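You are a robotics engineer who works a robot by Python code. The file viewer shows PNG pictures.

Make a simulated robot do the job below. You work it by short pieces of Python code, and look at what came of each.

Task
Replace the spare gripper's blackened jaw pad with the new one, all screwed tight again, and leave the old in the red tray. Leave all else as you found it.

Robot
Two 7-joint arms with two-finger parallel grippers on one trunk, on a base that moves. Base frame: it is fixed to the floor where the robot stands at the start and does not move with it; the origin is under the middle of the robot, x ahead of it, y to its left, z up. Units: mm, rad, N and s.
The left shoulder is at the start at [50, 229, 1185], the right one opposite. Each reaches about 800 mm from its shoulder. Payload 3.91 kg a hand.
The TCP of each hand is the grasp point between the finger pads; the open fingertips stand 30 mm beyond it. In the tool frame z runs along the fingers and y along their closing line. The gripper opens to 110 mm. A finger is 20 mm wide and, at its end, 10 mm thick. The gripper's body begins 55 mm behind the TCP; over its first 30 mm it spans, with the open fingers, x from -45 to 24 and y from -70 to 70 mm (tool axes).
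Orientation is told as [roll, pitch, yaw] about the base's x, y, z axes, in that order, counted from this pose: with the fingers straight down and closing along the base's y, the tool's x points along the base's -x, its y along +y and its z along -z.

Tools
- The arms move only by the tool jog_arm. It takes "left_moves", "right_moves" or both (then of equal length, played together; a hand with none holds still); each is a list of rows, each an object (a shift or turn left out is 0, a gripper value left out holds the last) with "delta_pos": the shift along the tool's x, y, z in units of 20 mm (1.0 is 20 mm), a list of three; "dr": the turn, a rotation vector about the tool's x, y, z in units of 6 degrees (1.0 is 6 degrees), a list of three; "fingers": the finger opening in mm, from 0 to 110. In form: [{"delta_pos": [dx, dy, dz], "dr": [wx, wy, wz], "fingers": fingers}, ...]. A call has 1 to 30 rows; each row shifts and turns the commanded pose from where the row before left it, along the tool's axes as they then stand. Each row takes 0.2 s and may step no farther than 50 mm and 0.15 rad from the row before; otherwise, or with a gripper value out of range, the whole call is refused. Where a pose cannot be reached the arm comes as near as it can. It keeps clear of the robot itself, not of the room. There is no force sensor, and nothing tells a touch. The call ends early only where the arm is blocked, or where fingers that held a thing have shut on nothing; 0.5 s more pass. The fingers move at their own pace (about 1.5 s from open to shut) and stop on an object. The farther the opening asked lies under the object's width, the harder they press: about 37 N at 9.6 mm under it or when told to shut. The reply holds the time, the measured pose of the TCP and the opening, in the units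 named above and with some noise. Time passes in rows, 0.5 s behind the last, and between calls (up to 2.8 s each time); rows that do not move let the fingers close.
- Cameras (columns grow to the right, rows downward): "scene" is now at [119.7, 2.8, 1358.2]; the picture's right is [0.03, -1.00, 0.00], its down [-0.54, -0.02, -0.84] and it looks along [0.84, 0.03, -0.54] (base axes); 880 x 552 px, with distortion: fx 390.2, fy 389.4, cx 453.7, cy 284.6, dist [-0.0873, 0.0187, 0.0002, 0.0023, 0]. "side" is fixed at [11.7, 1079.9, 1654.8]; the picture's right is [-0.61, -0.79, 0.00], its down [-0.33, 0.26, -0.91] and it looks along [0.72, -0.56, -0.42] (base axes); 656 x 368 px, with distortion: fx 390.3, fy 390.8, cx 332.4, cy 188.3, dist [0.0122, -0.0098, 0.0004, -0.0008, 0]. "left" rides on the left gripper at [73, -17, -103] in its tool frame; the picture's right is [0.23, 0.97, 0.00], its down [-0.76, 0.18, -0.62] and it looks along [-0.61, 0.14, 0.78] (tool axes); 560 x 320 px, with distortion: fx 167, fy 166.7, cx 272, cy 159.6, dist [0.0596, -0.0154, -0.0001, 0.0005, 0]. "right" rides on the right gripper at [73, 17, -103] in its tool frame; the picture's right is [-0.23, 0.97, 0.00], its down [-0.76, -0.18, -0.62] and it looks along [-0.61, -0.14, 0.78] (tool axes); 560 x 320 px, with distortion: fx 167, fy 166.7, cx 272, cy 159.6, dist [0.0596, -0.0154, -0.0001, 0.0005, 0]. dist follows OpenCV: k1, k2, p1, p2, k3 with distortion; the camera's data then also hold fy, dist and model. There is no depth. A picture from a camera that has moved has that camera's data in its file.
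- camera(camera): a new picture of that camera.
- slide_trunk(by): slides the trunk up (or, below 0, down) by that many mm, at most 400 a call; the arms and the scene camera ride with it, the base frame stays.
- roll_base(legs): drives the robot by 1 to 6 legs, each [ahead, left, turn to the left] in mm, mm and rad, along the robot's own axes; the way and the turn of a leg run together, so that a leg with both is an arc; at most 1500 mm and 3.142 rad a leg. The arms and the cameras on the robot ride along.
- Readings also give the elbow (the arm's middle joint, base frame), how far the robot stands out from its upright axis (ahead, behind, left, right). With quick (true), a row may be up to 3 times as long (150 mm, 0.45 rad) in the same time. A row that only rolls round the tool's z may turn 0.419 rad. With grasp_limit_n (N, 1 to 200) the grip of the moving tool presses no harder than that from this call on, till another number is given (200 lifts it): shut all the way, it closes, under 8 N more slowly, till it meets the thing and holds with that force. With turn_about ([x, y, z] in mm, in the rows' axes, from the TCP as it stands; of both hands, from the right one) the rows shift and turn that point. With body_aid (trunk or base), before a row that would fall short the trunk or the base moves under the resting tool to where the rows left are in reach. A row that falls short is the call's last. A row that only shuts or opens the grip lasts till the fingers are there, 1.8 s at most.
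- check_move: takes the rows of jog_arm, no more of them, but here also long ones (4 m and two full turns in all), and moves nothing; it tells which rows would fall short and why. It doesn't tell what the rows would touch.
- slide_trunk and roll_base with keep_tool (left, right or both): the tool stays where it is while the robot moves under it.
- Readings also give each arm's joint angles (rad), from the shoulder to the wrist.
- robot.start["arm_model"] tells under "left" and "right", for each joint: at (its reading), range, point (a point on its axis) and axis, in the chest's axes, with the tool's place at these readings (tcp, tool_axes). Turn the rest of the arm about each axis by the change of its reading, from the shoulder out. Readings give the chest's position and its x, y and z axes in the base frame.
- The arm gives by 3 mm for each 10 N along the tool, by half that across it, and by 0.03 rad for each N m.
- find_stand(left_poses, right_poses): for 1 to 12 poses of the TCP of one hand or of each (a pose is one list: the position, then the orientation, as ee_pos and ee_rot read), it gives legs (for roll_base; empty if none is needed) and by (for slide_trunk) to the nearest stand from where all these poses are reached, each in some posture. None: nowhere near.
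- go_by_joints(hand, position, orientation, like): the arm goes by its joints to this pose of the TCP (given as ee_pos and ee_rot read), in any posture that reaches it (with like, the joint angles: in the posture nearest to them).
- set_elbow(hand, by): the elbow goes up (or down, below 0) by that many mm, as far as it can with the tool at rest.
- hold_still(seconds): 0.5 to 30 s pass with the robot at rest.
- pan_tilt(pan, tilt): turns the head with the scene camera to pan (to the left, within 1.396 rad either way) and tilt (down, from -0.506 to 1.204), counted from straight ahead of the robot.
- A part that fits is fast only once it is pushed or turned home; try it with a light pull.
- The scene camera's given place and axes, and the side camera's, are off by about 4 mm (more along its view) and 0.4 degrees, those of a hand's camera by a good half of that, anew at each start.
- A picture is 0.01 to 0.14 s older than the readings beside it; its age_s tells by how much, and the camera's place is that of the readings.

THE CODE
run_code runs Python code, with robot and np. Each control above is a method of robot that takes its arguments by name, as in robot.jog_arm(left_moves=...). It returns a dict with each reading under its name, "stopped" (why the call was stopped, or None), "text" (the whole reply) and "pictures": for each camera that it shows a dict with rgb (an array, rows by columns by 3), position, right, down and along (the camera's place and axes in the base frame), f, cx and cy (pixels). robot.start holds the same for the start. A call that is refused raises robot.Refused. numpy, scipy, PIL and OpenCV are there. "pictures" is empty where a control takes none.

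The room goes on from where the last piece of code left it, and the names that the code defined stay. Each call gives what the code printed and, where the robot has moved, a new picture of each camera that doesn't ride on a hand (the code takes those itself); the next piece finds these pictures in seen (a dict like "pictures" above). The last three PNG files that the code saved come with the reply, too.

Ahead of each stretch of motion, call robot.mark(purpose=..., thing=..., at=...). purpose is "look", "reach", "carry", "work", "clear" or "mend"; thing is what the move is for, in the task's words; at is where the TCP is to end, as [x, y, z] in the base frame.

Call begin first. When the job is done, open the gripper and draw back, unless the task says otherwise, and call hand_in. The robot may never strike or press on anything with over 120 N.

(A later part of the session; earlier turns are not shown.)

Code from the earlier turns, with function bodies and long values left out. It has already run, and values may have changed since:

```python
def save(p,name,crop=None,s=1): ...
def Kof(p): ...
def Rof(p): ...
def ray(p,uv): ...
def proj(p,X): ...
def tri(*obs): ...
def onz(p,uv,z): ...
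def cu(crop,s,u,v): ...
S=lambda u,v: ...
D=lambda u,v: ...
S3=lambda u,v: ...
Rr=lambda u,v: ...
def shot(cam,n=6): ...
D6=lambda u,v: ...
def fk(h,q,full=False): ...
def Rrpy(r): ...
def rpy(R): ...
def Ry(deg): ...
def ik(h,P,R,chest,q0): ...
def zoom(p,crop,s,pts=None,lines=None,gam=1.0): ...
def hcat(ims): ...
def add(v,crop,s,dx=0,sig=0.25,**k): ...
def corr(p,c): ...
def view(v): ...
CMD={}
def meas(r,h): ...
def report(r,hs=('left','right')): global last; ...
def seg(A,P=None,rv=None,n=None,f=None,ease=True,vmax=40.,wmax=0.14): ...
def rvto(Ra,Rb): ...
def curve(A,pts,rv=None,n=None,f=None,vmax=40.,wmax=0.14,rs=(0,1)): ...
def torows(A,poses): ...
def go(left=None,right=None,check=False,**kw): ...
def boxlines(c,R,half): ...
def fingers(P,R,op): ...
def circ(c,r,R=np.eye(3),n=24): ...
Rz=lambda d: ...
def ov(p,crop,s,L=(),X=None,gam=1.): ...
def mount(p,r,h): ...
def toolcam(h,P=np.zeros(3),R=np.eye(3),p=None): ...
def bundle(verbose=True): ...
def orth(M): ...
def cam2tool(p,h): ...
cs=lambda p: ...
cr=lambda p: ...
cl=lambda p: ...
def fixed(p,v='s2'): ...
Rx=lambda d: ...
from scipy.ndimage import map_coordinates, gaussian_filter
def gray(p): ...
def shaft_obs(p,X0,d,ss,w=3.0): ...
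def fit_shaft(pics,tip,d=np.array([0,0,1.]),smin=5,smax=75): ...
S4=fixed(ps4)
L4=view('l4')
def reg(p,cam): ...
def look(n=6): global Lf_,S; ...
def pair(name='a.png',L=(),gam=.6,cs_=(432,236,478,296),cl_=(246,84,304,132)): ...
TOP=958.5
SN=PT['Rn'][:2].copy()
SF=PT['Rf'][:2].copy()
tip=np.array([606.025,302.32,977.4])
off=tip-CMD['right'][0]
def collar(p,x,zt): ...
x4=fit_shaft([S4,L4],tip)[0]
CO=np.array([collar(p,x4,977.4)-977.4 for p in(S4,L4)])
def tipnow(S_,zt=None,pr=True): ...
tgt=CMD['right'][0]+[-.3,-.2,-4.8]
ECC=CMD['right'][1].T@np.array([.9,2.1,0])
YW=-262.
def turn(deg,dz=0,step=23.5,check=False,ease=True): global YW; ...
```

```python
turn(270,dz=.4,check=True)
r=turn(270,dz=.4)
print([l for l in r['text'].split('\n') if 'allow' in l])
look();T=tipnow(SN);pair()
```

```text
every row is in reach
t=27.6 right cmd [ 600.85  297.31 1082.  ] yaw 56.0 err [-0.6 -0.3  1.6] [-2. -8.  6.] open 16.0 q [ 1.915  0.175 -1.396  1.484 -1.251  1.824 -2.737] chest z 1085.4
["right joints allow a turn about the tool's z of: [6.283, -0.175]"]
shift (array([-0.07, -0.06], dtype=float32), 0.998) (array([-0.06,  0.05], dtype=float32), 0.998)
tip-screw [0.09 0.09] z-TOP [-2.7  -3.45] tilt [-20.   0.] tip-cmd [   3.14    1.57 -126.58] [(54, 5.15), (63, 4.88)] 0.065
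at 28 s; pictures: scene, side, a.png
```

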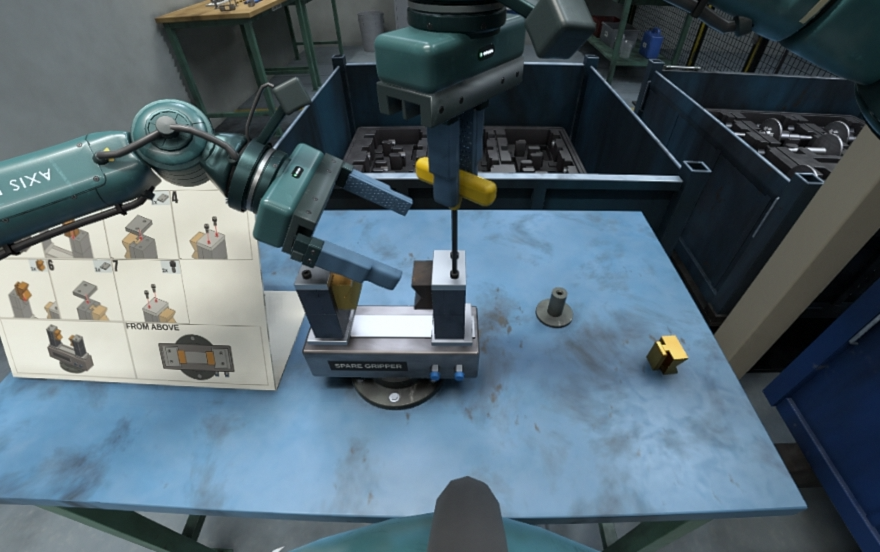

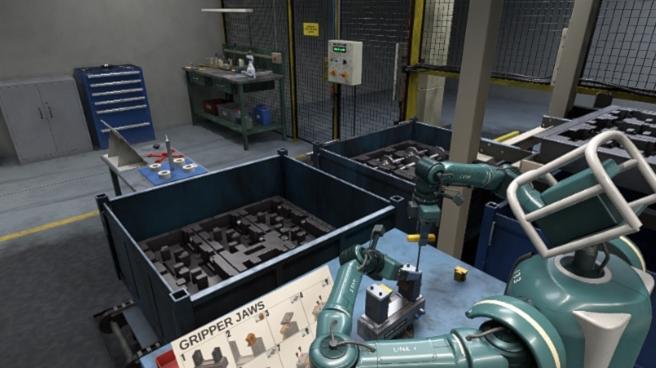

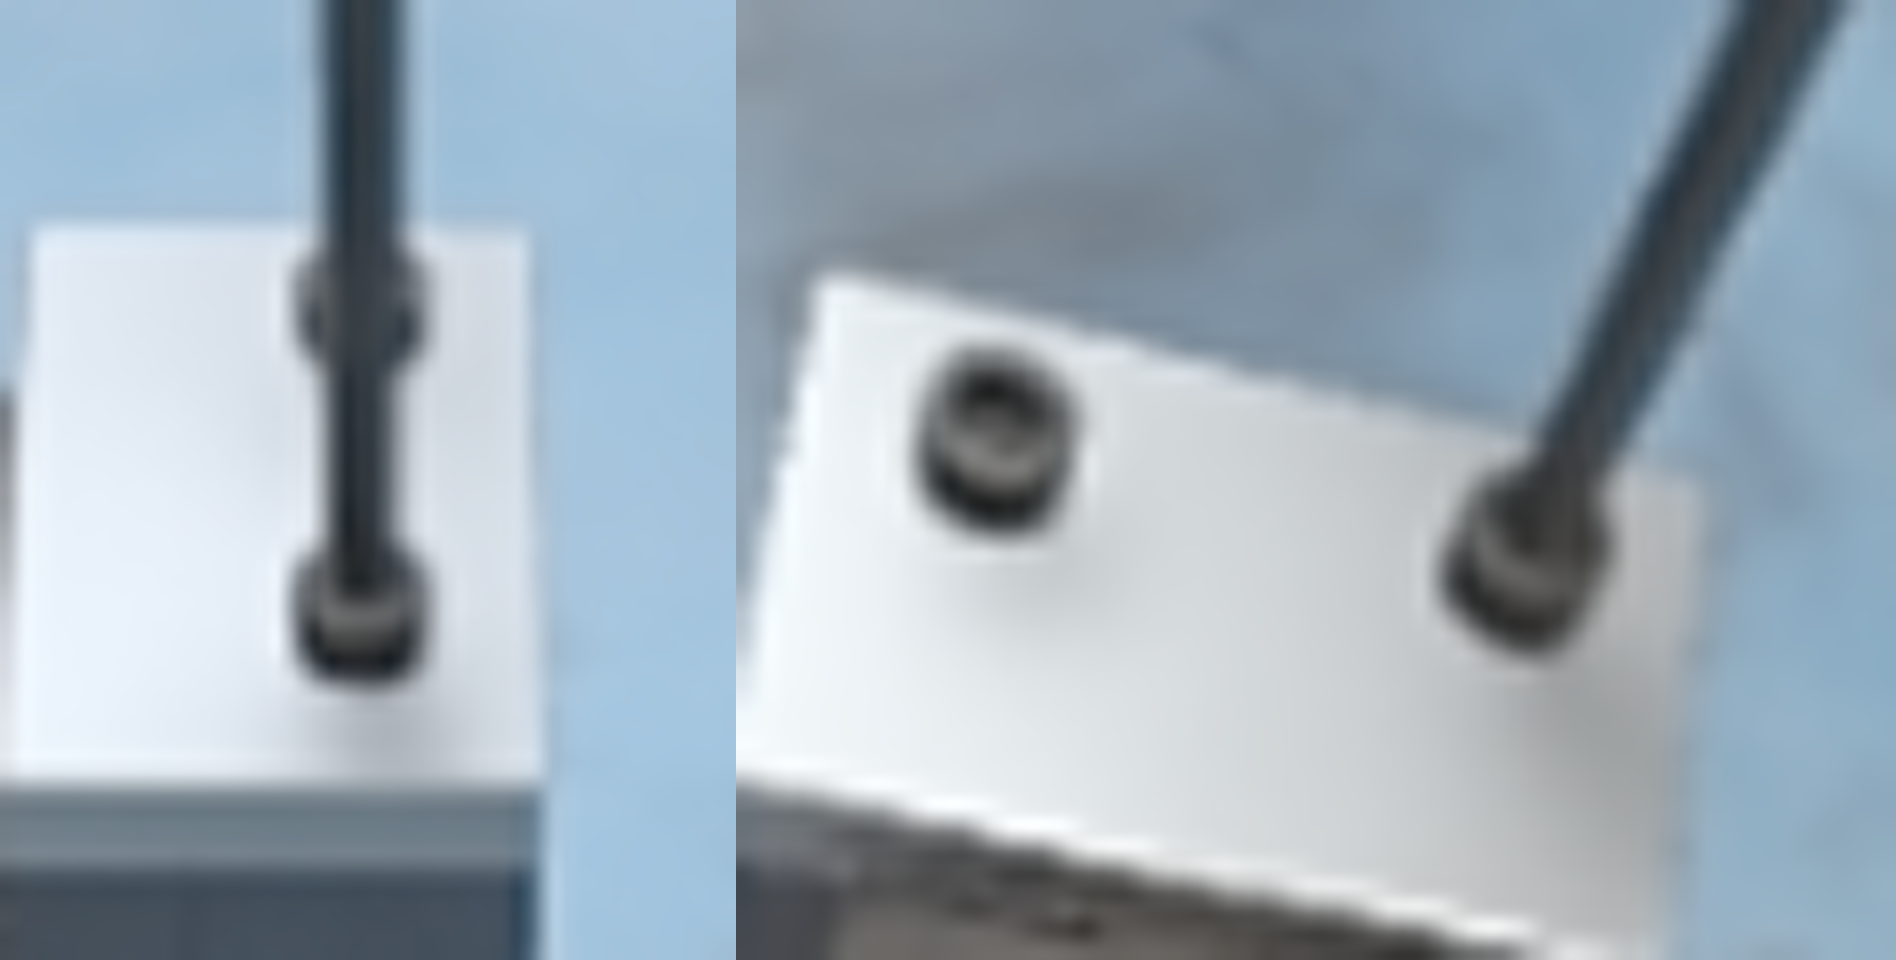

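```python
def krows(steps,check=False):
    """steps: list of (world shift of the key's tip, degrees anticlockwise); one row each"""
    global YW
    ta=np.array([ECC[0],ECC[1],0.]);P,R=CMD['right'];rows=[];y=YW
    for d,deg in steps:
        d=np.array(d,float);dp=R.T@d/20
        rows.append({'delta_pos':[0. if abs(v)<1e-9 else float(v) for v in dp],'dr':[0,0,float(-deg/6)]})
        R2=Rz(deg)@R;P=P+R@ta-R2@ta+d;R=R2;y+=deg
    if check: print(robot.check_move(right_moves=rows,turn_about=list(ta))['text']);return
    r=robot.jog_arm(right_moves=rows,turn_about=[float(v) for v in ta]);CMD['right']=(P,R);YW=y
    report(r,['right'])
    if r['stopped']: raise RuntimeError('stopped')
    return r
def spin(deg,d=(0,0,0),step=23.6):
    n=int(np.ceil(abs(deg)/step))+1;w=np.ones(n);w[0]=w[-1]=.5;w/=w.sum()
    return [(np.array(d,float)*a,deg*a) for a in w]
def shift(d,n=2): return [(np.array(d,float)/n,0)]*n
st_=shift([0,0,6.3],2)+spin(-303)
krows(st_,check=True)
r=krows(st_)
look();T=tipnow(SN);pair()
```

```text
every row is in reach
t=31.2 right cmd [ 602.6   296.01 1088.3 ] yaw 113.0 err [-0.5  1.3 -0.7] [ 5.  0. -0.] open 16.0 q [ 2.55   0.014 -2.239  1.47  -0.476  1.312  2.114] chest z 1085.6
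shift (array([ 0.08, -0.01], dtype=float32), 1.0) (array([ 0. , -0.1], dtype=float32), 0.999)
tip-screw [-1.12  0.58] z-TOP [1. 1.] tilt [-9. -9.] tip-cmd [   0.18    3.36 -128.8 ] [(53, 5.0), (57, 4.81)] 0.056
at 31 s; pictures: scene, side, a.png
```

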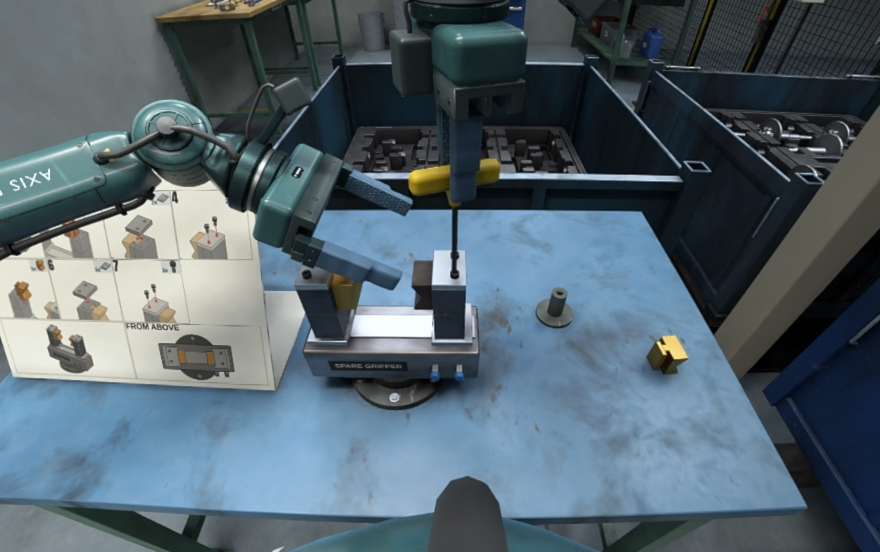

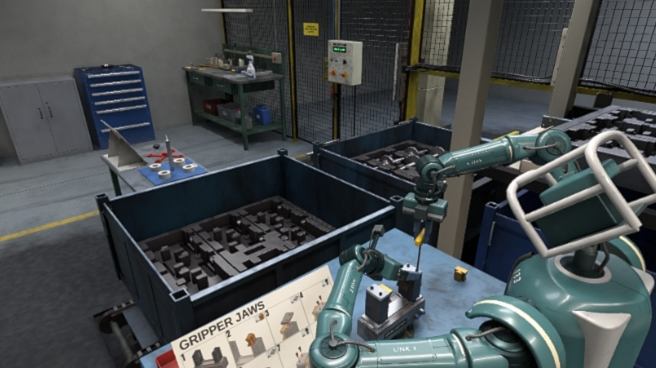

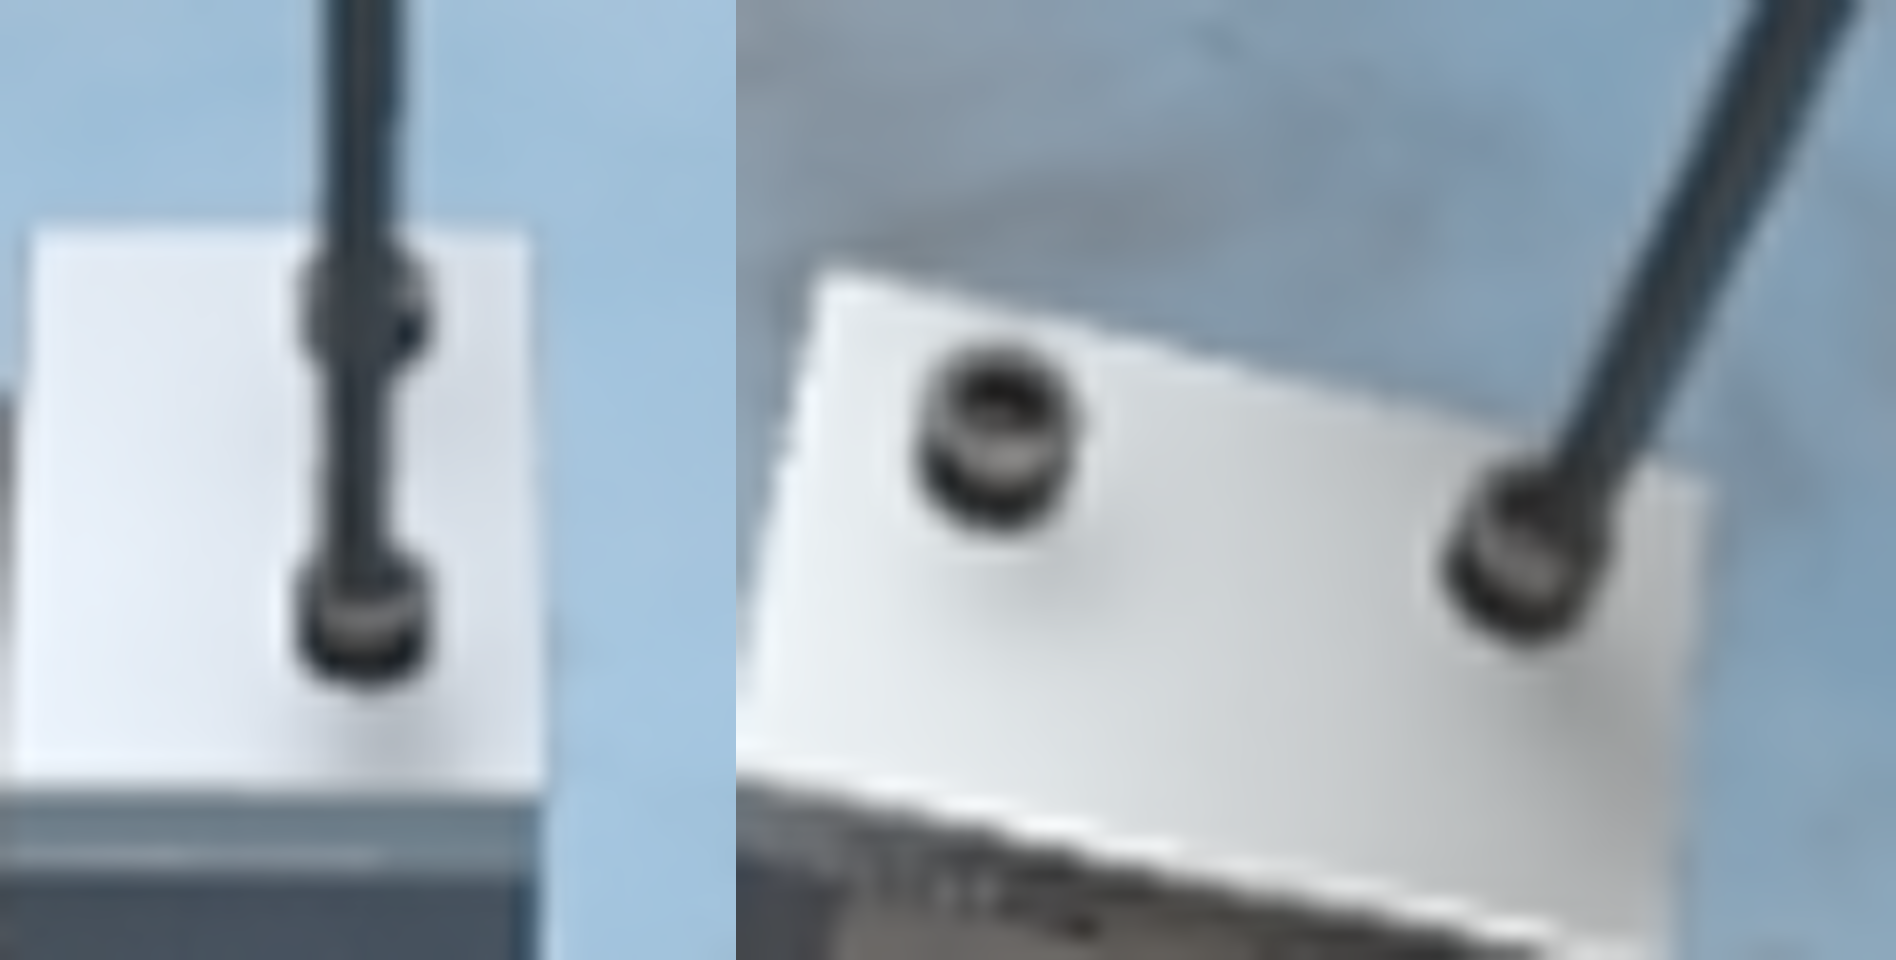

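```python
BIAS=np.array([.2,.05])
def seat(S_,rise,T,press=.8):
    e=S_+BIAS-T[:2];dz=(TOP+rise-3.5-press)-T[2]
    krows(shift([e[0],e[1],0],1)+shift([0,0,dz],3))
    look(4);T=tipnow(S_);return T
rise=.55
T=seat(SN,rise,T)
if T[2]<TOP+rise-2.7:
    krows(spin(306,[0,0,.6]));look();T=tipnow(SN)
pair()
```

```text
t=32.3 right cmd [ 603.92  295.47 1083.55] yaw 113.0 err [ 1.   0.5 -0.6] [ 4.  2. -5.] open 16.0 q [ 2.541  0.012 -2.244  1.47  -0.478  1.309  2.115] chest z 1085.6
shift (array([ 0.02, -0.01], dtype=float32), 1.0) (array([-0.01, -0.  ], dtype=float32), 0.999)
tip-screw [0.17 0.27] z-TOP [-2.05 -2.65] tilt [ -4. -14.] tip-cmd [   0.15    3.58 -127.4 ] [(53, 5.05), (61, 4.73)] 0.068
t=35.6 right cmd [ 602.22  296.67 1084.15] yaw 59.0 err [2.2 0.4 1.1] [ 9.  2. -1.] open 16.0 q [ 1.927  0.18  -1.41   1.47  -1.23   1.81  -2.801] chest z 1085.2
shift (array([-0.05, -0.21], dtype=float32), 0.996) (array([-0.11,  0.03], dtype=float32), 0.998)
tip-screw [-0.05  0.01] z-TOP [-1.95 -2.5 ] tilt [3. 1.] tip-cmd [   1.63    2.13 -127.88] [(54, 5.11), (61, 4.86)] 0.038
at 36 s; pictures: scene, side, a.png
```

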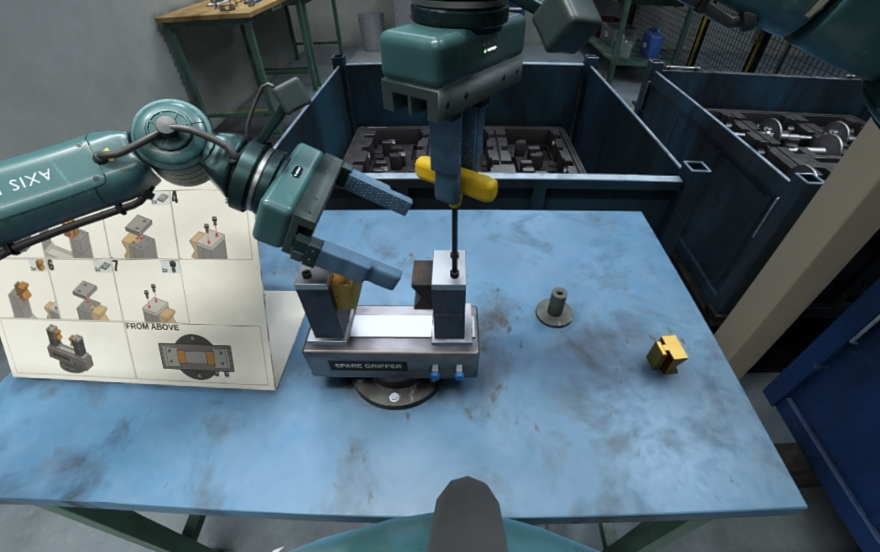

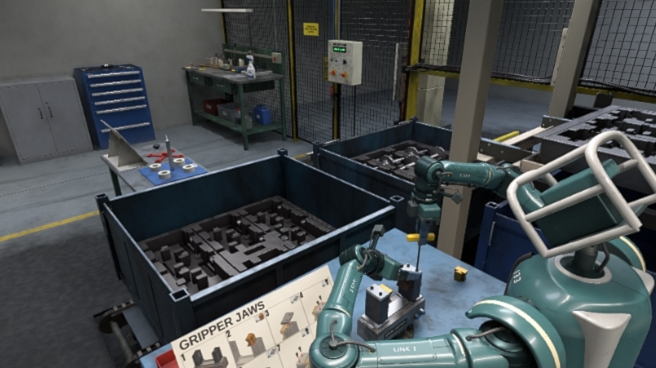

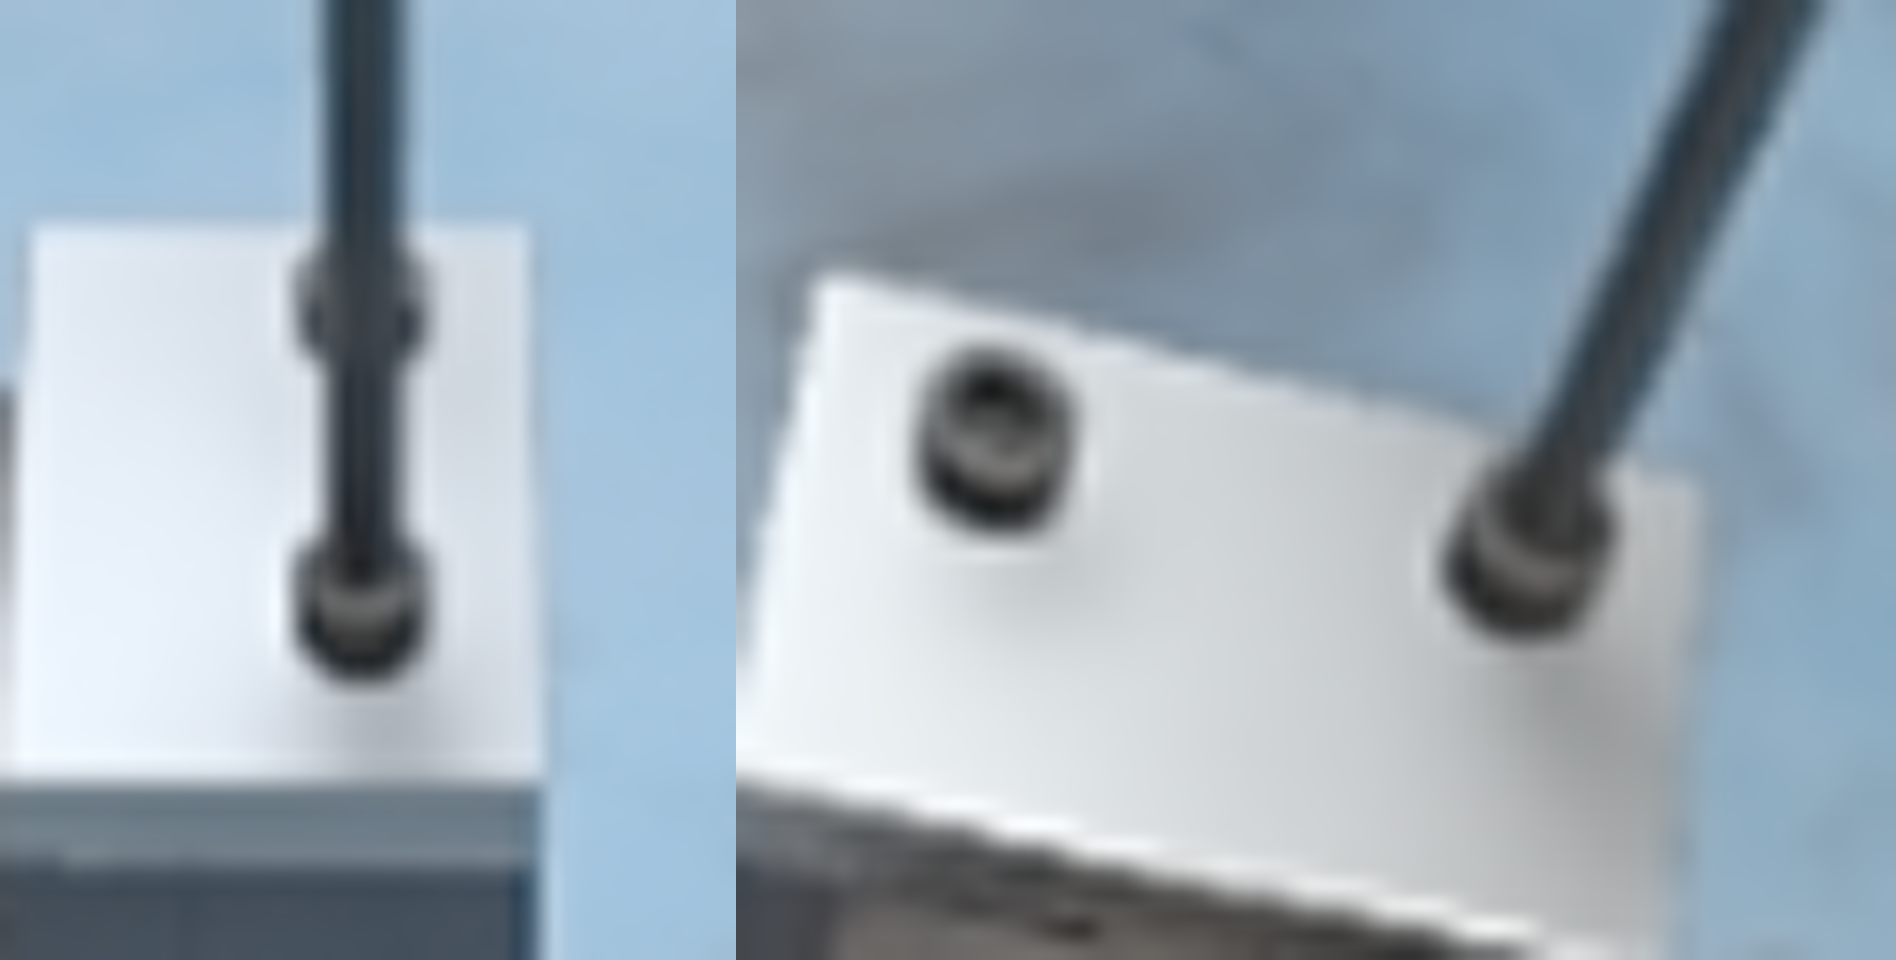

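```python
def ring(p,S_,z0,span=3.):
    c=np.r_[p['position'][:2]-S_,0];c/=np.linalg.norm(c);e=np.array([-c[1],c[0],0]);zz=np.arange(z0-span,z0+span,.05);g=gray(p);v=0
    for a in(-.7,-.35,0,.35,.7):
        uv=proj(p,np.c_[np.tile(S_,(len(zz),1)),zz]+3.4*(np.cos(a)*c+np.sin(a)*e));v=v+map_coordinates(g,[uv[:,1],uv[:,0]],order=3,mode='nearest')/5
    pk=[i for i in range(1,len(v)-1) if v[i]>=v[i-1] and v[i]>=v[i+1]]
    if not pk: return np.nan
    i=min(pk,key=lambda i:abs(zz[i]-z0));m=abs(zz-zz[i])<1.6;w=np.clip(v[m]-v[m].min(),0,None);return (zz[m]*w).sum()/w.sum()
RB=np.array([ring(S4,SN,TOP),ring(L4,SN,TOP)]);print(RB-TOP,ring(view('s2'),SF,TOP)-TOP,ring(L4,SF,TOP)-TOP)
def headrise(S_,guess):
    v=np.array([ring(p,S_,TOP+guess) for p in(S,Lf_)])-RB;print('head rise',v.round(2));return float(np.nanmean(v))
rise=headrise(SN,1.3)
def back(S_,rise,T,deg):
    krows(shift([0,0,TOP+rise+2.8-(CMD['right'][0][2]-128.)],2)+spin(deg));look(4);return tipnow(S_)
def cycle(S_,rise,T,deg=303,pitch=.8):
    T=back(S_,rise,T,-deg);rise=headrise(S_,rise)
    T=seat(S_,rise,T)
    if T[2]>TOP+rise-2.3: pair();raise RuntimeError('not seated')
    krows(spin(deg,[0,0,pitch*deg/360]));look();T=tipnow(S_);return headrise(S_,rise+pitch*deg/360),T
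for i in range(2):
    rise,T=cycle(SN,rise,T);print('---')
pair()
```

```text
[-0.701 -0.688] -0.2844944426398115 -0.4350262958541862
head rise [1.96 1.42]
t=39.4 right cmd [ 604.04  295.46 1090.99] yaw 116.0 err [ 0.1 -0.4 -2.6] [ 4.  2. -3.] open 16.0 q [ 2.524  0.031 -2.204  1.454 -0.517  1.34   2.084] chest z 1083.6
shift (array([-0.13, -0.31], dtype=float32), 0.99) (array([0.09, 0.01], dtype=float32), 0.998)
tip-screw [ 1.  -0.9] z-TOP [3.74 3.24] tilt [-5. -5.] tip-cmd [   0.87    2.42 -129.  ] [(52, 5.15), (54, 4.82)] 0.06
head rise [1.94 1.31]
t=40.4 right cmd [ 603.23  296.41 1084.82] yaw 116.0 err [ 0.4  0.2 -0.4] [ 4.  2. -2.] open 16.0 q [ 2.519  0.031 -2.206  1.464 -0.518  1.328  2.087] chest z 1083.6
shift (array([-0.09, -0.36], dtype=float32), 0.989) (array([ 0.03, -0.03], dtype=float32), 0.999)
tip-screw [-0.01  0.08] z-TOP [-1.43 -2.28] tilt [-4. -4.] tip-cmd [   0.66    2.45 -128.17] [(53, 5.21), (60, 4.82)] 0.046
t=43.7 right cmd [ 601.42  297.62 1085.5 ] yaw 59.0 err [-0.   1.1 -1.6] [ 4. -6.  4.] open 16.0 q [ 1.927  0.176 -1.407  1.473 -1.237  1.815 -2.8  ] chest z 1084.0
shift (array([-0.02, -0.18], dtype=float32), 0.994) (array([-0.12, -0.02], dtype=float32), 0.999)
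tip-screw [-0.06  0.05] z-TOP [-1.  -1.4] tilt [-6. 10.] tip-cmd [   2.42    1.21 -128.2 ] [(53, 5.17), (61, 4.88)] 0.06
head rise [2.78 2.35]
---
t=47.3 right cmd [ 603.23  296.41 1091.86] yaw 116.0 err [ 1.1 -0.5 -0.8] [ 1. -5. -3.] open 16.0 q [ 2.534  0.026 -2.213  1.456 -0.504  1.339  2.077] chest z 1084.3
shift (array([-0.05, -0.16], dtype=float32), 0.998) (array([-0.02, -0.  ], dtype=float32), 0.999)
tip-screw [ 0.42 -0.89] z-TOP [4.41 3.86] tilt [-14.   2.] tip-cmd [   1.09    1.48 -129.22] [(51, 4.95), (54, 4.85)] 0.052
head rise [2.62 2.28]
t=48.4 right cmd [ 603.01  297.36 1085.87] yaw 116.0 err [ 0.8 -0.3 -0.2] [-0.  3.  3.] open 16.0 q [ 2.524  0.023 -2.215  1.461 -0.508  1.328  2.077] chest z 1084.3
shift (array([-0.03, -0.15], dtype=float32), 0.998) (array([-0.01, -0.04], dtype=float32), 0.999)
tip-screw [0.05 0.02] z-TOP [-0.93 -1.38] tilt [-6. -0.] tip-cmd [   0.94    1.45 -128.52] [(54, 5.06), (60, 4.82)] 0.044
t=51.6 right cmd [ 601.2   298.57 1086.55] yaw 59.0 err [-0.3  0.  -0.5] [-5. -4. -1.] open 16.0 q [ 1.929  0.169 -1.408  1.47  -1.237  1.822 -2.793] chest z 1084.9
shift (array([0.03, 0.58], dtype=float32), 0.993) (array([-0.  ,  0.01], dtype=float32), 0.999)
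tip-screw [-0.09  0.26] z-TOP [-0.5  -0.45] tilt [-11.  14.] tip-cmd [   2.61    0.48 -128.52] [(53, 5.14), (59, 4.93)] 0.072
head rise [3.32 3.27]
---
at 52 s; pictures: scene, side, a.png
```

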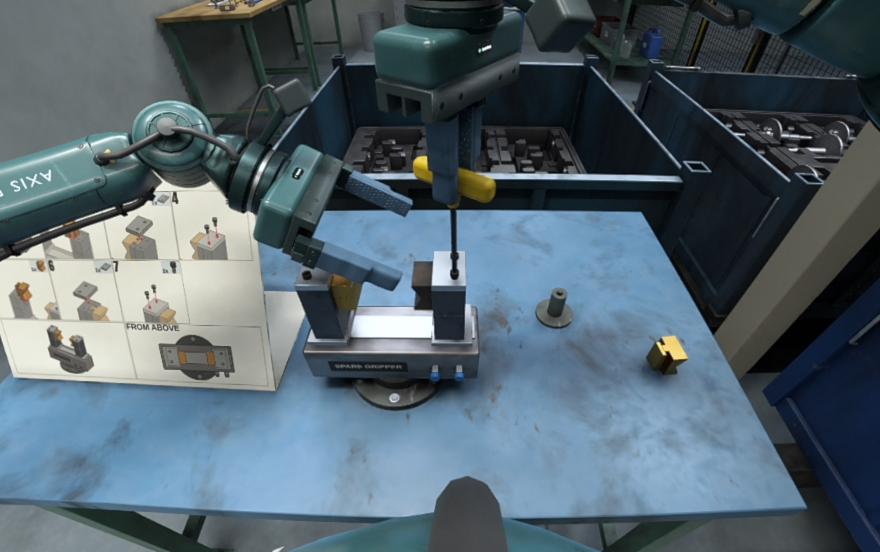

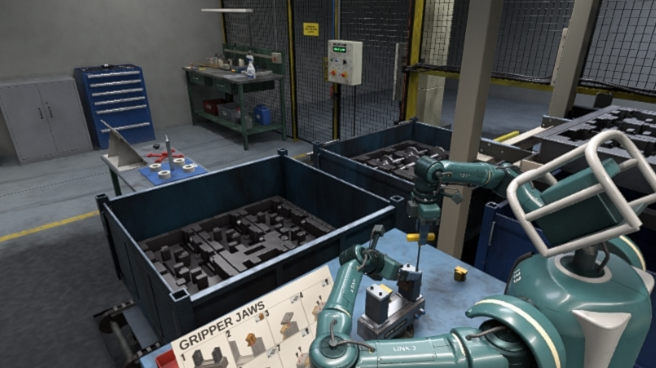

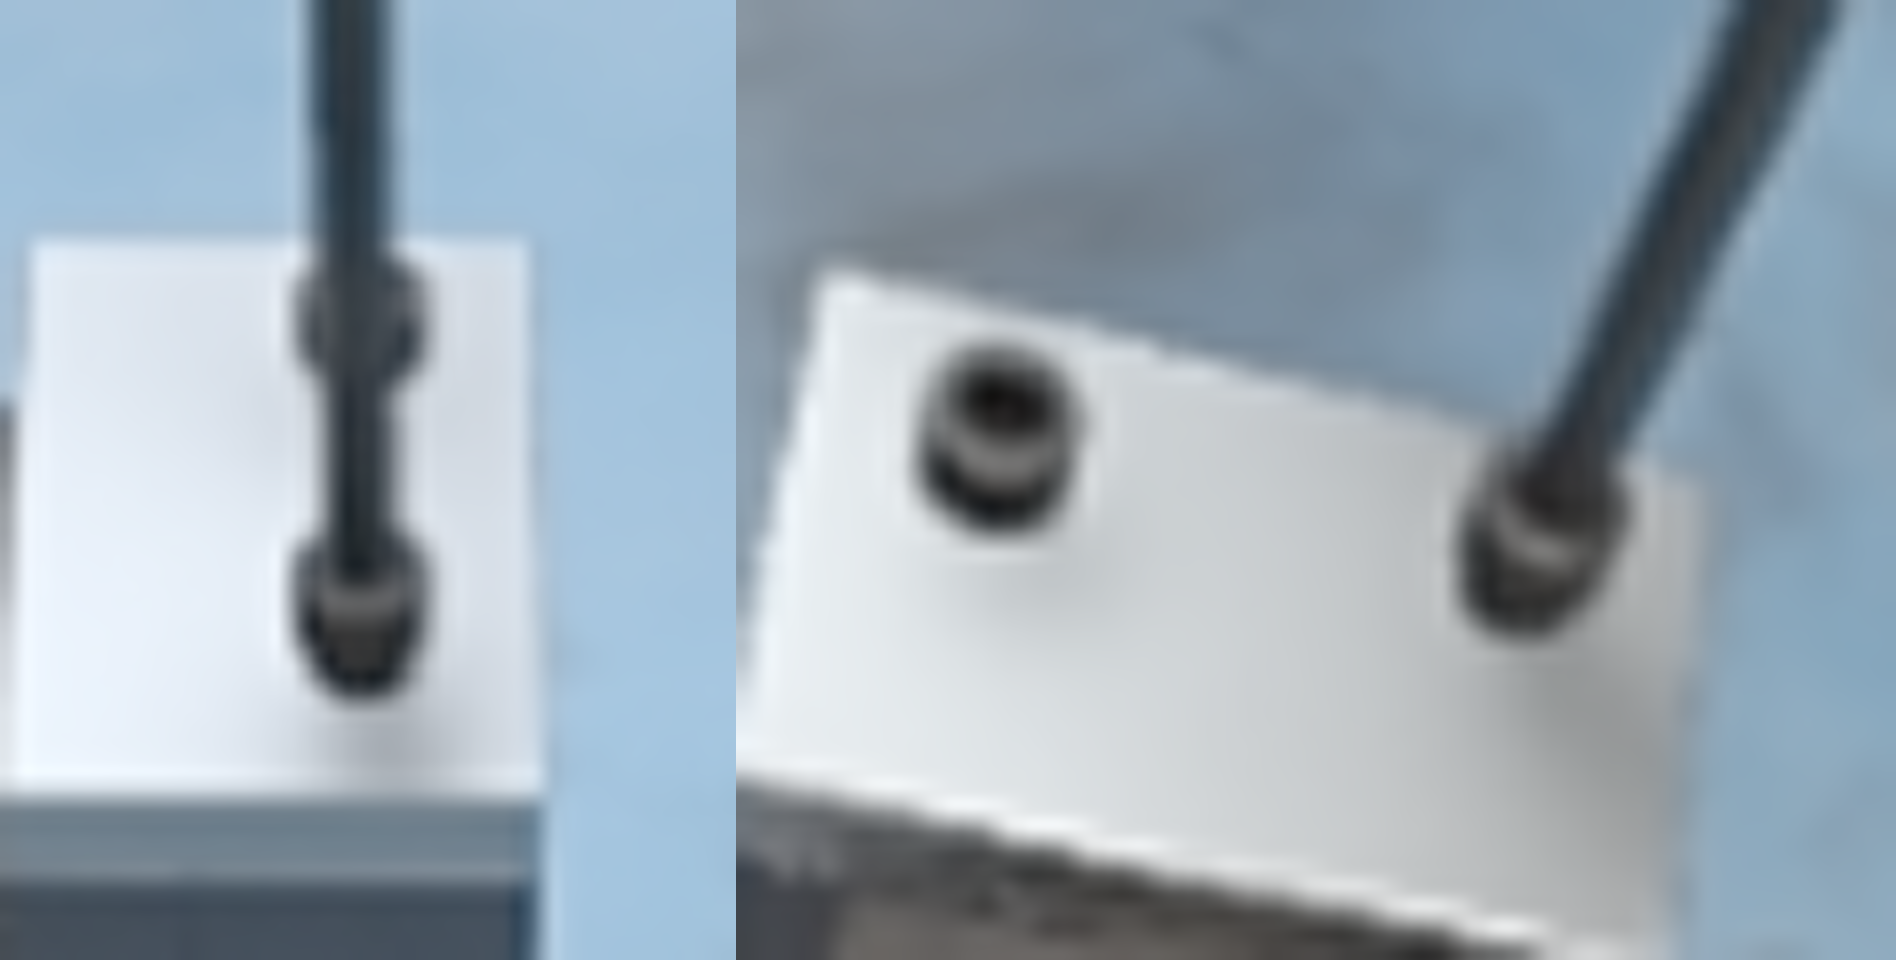

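```python
r0=rise
rise,T=cycle(SN,rise,T,pitch=1.);print('--- gained',rise-r0)
pair()
```

```text
t=55.1 right cmd [ 603.01  297.36 1092.6 ] yaw 116.0 err [ 2.5 -0.2 -0.6] [-1. -0. -2.] open 16.0 q [ 2.527  0.026 -2.204  1.447 -0.511  1.347  2.082] chest z 1083.1
shift (array([-0.08,  0.14], dtype=float32), 0.999) (array([0.01, 0.06], dtype=float32), 0.999)
tip-screw [1.2  0.07] z-TOP [5.85 5.6 ] tilt [-14.  -1.] tip-cmd [   2.09    1.5  -128.37] [(50, 5.03), (53, 4.83)] 0.041
head rise [3.34 3.11]
t=56.2 right cmd [ 602.01  297.33 1085.8 ] yaw 116.0 err [-0.7  1.5  0.2] [-4. -4. -1.] open 16.0 q [ 2.525  0.021 -2.206  1.464 -0.517  1.33   2.093] chest z 1083.1
shift (array([-0.1 ,  0.13], dtype=float32), 0.998) (array([ 0.07, -0.04], dtype=float32), 0.999)
tip-screw [-0.04  0.14] z-TOP [ 0.15 -0.35] tilt [-22.  13.] tip-cmd [   1.84    1.6  -127.4 ] [(53, 5.11), (60, 4.87)] 0.069
t=59.4 right cmd [ 600.2   298.54 1086.64] yaw 59.0 err [1.6 1.1 0.1] [-4. -1. -4.] open 16.0 q [ 1.922  0.168 -1.393  1.463 -1.243  1.834 -2.789] chest z 1083.7
shift (array([-0.14, -0.16], dtype=float32), 0.994) (array([-0.01,  0.04], dtype=float32), 0.999)
tip-screw [-0.62  0.45] z-TOP [0.74 0.09] tilt [-9.  4.] tip-cmd [   3.08    0.69 -127.73] [(53, 5.12), (59, 4.86)] 0.055
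head rise [3.95 3.67]
--- gained 0.5120826733185595
at 59 s; pictures: scene, side, a.png
```

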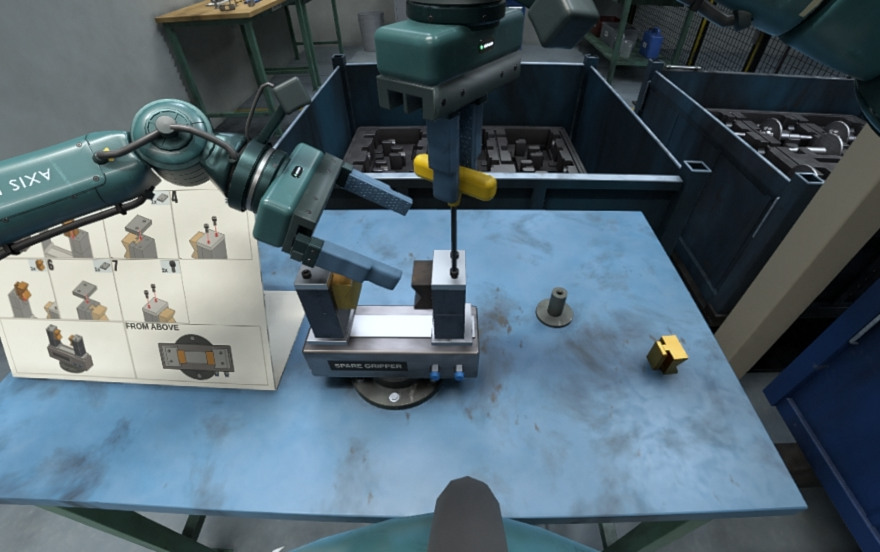

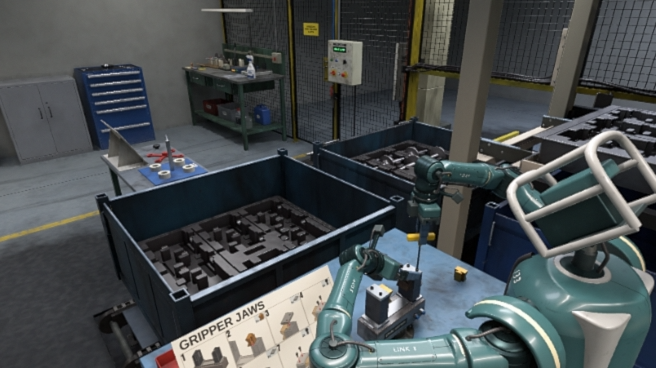

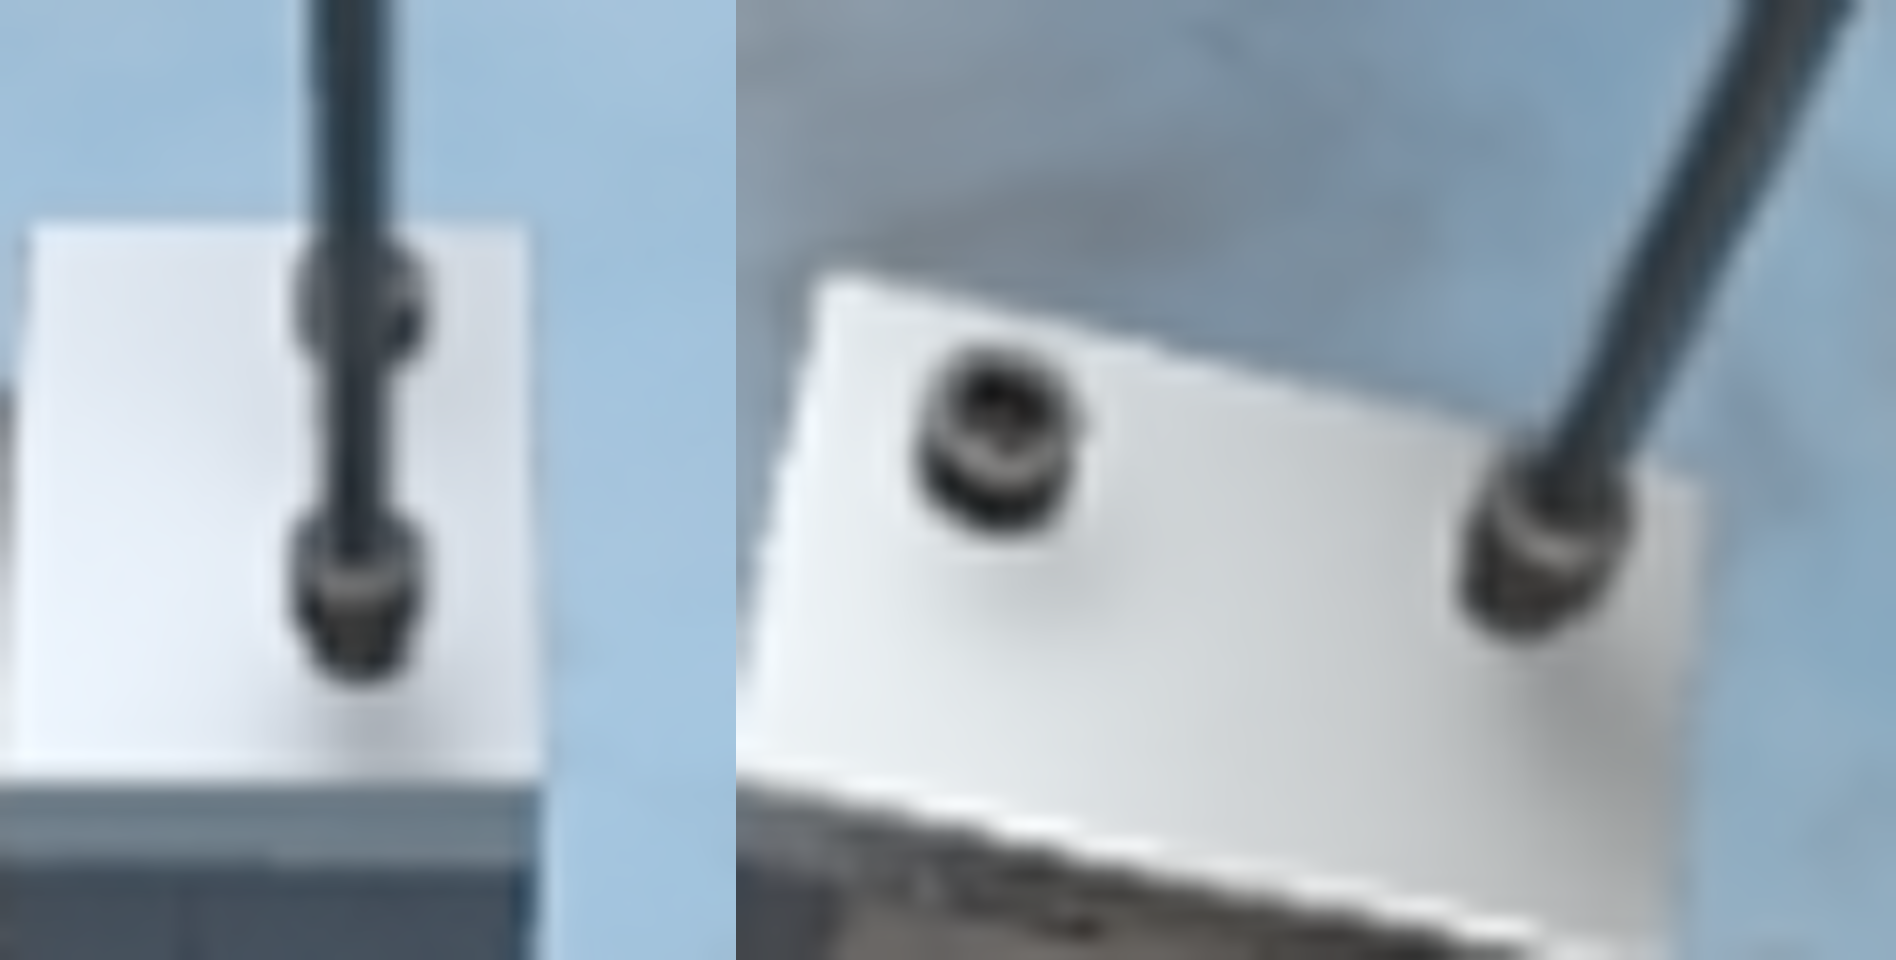

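```python
Sb,Lb=S,Lf_
robot.mark(purpose='clear',thing='near screw',at=list(CMD['right'][0]+[0,0,8]))
krows(shift([0,0,8],4));look(8);T=tipnow(SN);headrise(SN,4.);pair()
```

```text
t=60.5 right cmd [ 600.2   298.54 1094.64] yaw 59.0 err [-0.2  0.9 -0.5] [ 3.  4. -5.] open 16.0 q [ 1.93   0.162 -1.384  1.447 -1.232  1.843 -2.791] chest z 1083.8
shift (array([-0.07, -0.19], dtype=float32), 0.995) (array([-0.01,  0.03], dtype=float32), 0.999)
tip-screw [-1.61  1.65] z-TOP [8.04 7.19] tilt [-7.  0.] tip-cmd [   2.09    1.89 -128.52] [(49, 5.16), (52, 4.95)] 0.049
head rise [3.96 3.7 ]
at 61 s; pictures: scene, side, a.png
```

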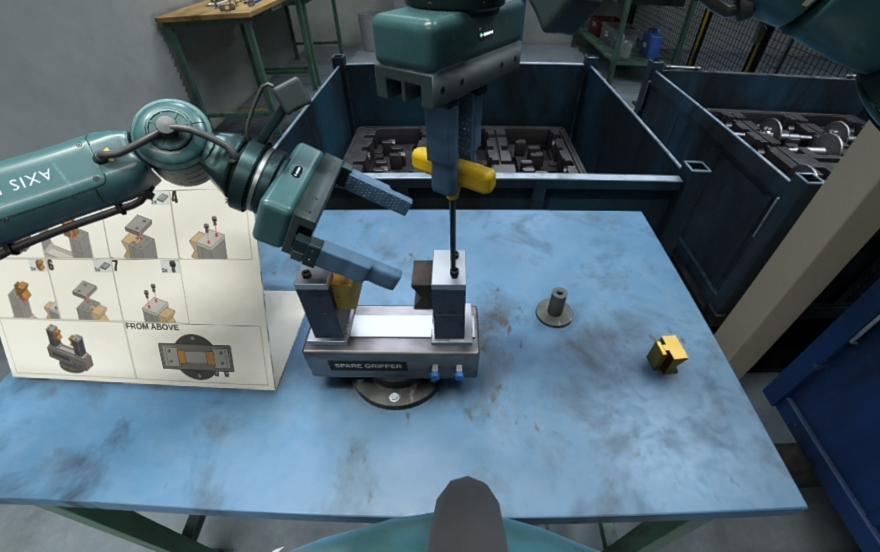

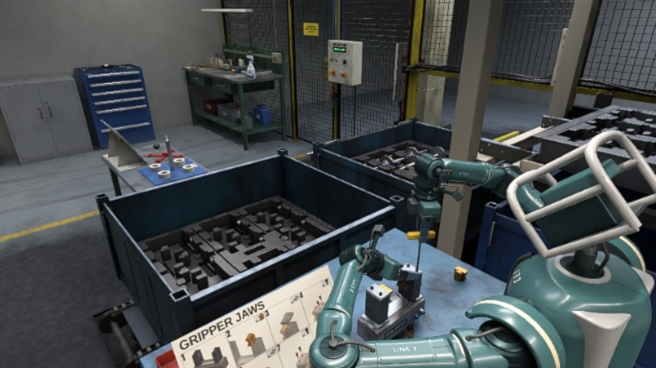

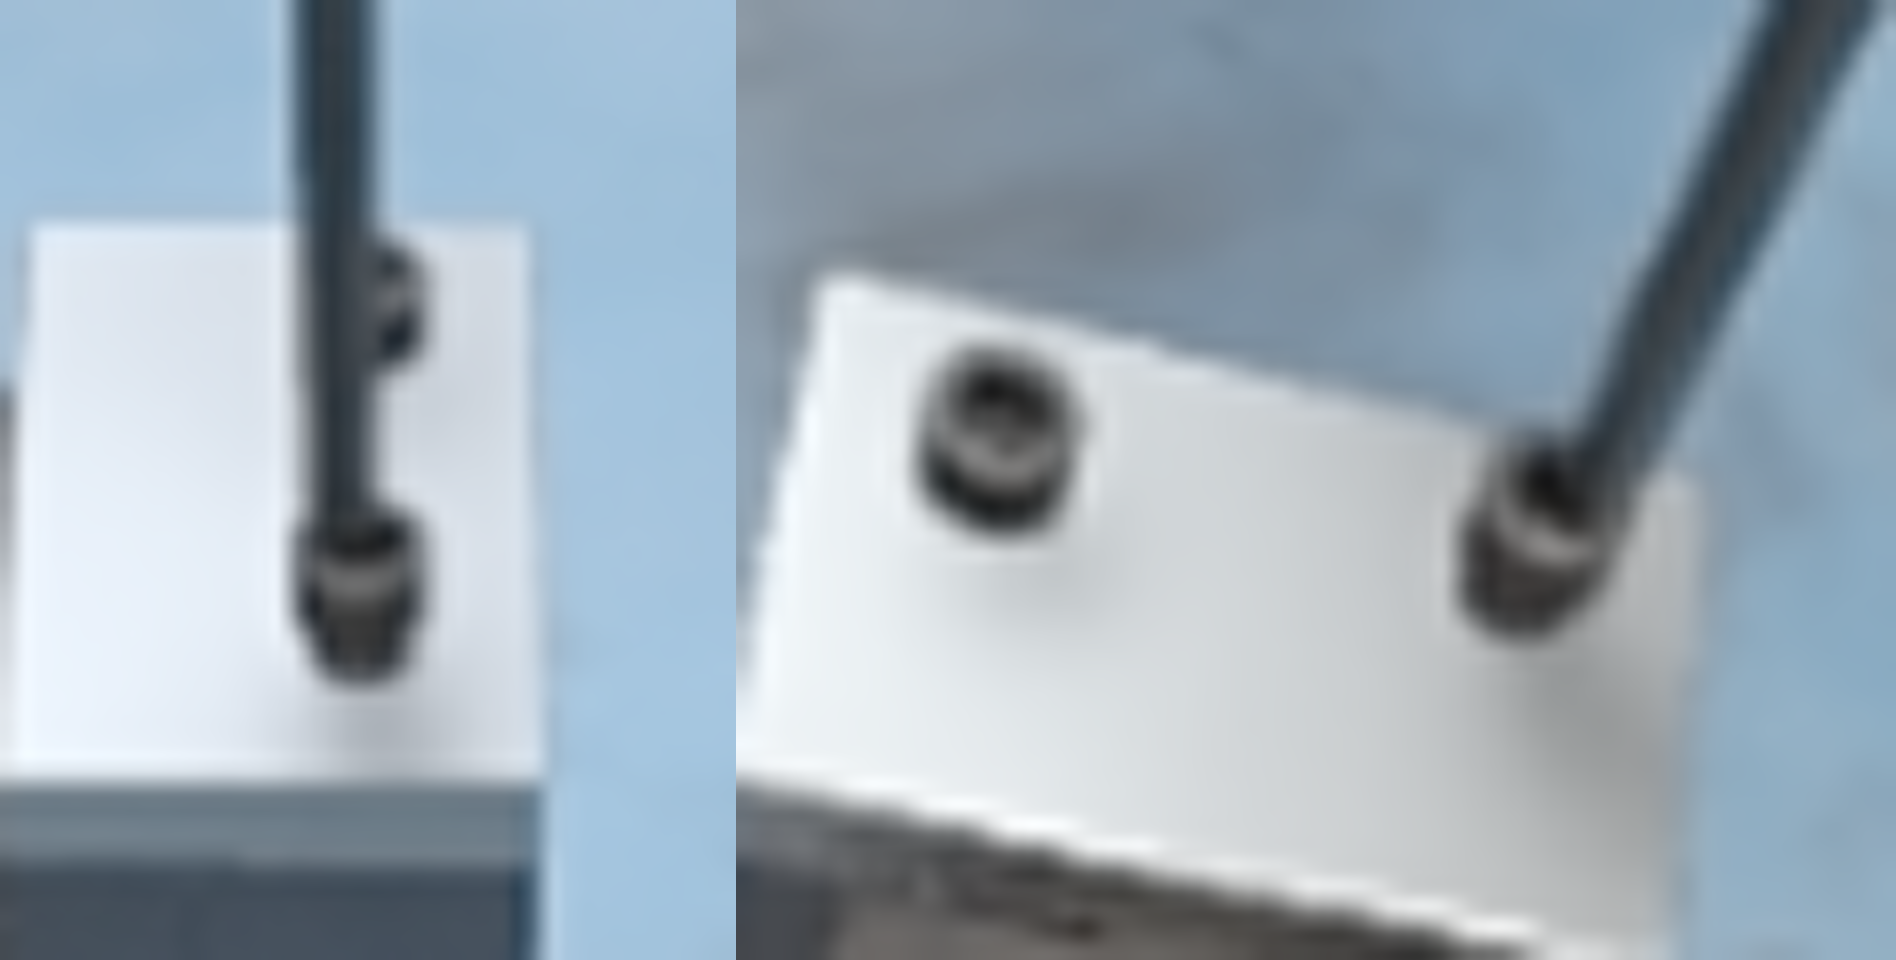

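```python
robot.mark(purpose='work',thing='near screw: unscrew',at=[602.5,297,1087])
rise=3.85
krows(spin(-303,[.4,-.3,-1.2]));look(4);T=tipnow(SN)
T=seat(SN,rise,T);headrise(SN,rise)
if T[2]<TOP+rise-2.3:
    krows(spin(303,[0,0,.7]));look(8);T=tipnow(SN);rise=headrise(SN,rise+.4)
pair()
```

```text
t=63.8 right cmd [ 602.41  297.03 1093.44] yaw 116.0 err [-0.2  1.   0.9] [-1. -4. -3.] open 16.0 q [ 2.524  0.031 -2.19   1.45  -0.524  1.353  2.096] chest z 1085.5
shift (array([-0.03,  0.41], dtype=float32), 0.995) (array([0.01, 0.01], dtype=float32), 0.999)
tip-screw [-0.7   0.67] z-TOP [7.59 7.64] tilt [-14.  -3.] tip-cmd [   0.78    2.42 -127.33] [(51, 5.26), (52, 4.9)] 0.061
t=64.7 right cmd [ 603.32  296.42 1085.38] yaw 116.0 err [1.4 0.9 5.7] [-1. -7. -1.] open 16.0 q [ 2.529  0.023 -2.211  1.454 -0.511  1.337  2.082] chest z 1085.3
shift (array([-0.04,  0.04], dtype=float32), 0.999) (array([-0.26,  0.03], dtype=float32), 0.995)
tip-screw [1.83 0.03] z-TOP [3.42 3.37] tilt [-17.  -0.] tip-cmd [   2.42    2.4  -123.48] [(54, 5.09), (60, 4.81)] 0.048
head rise [3.79 3.24]
at 65 s; pictures: scene, side, a.png
```

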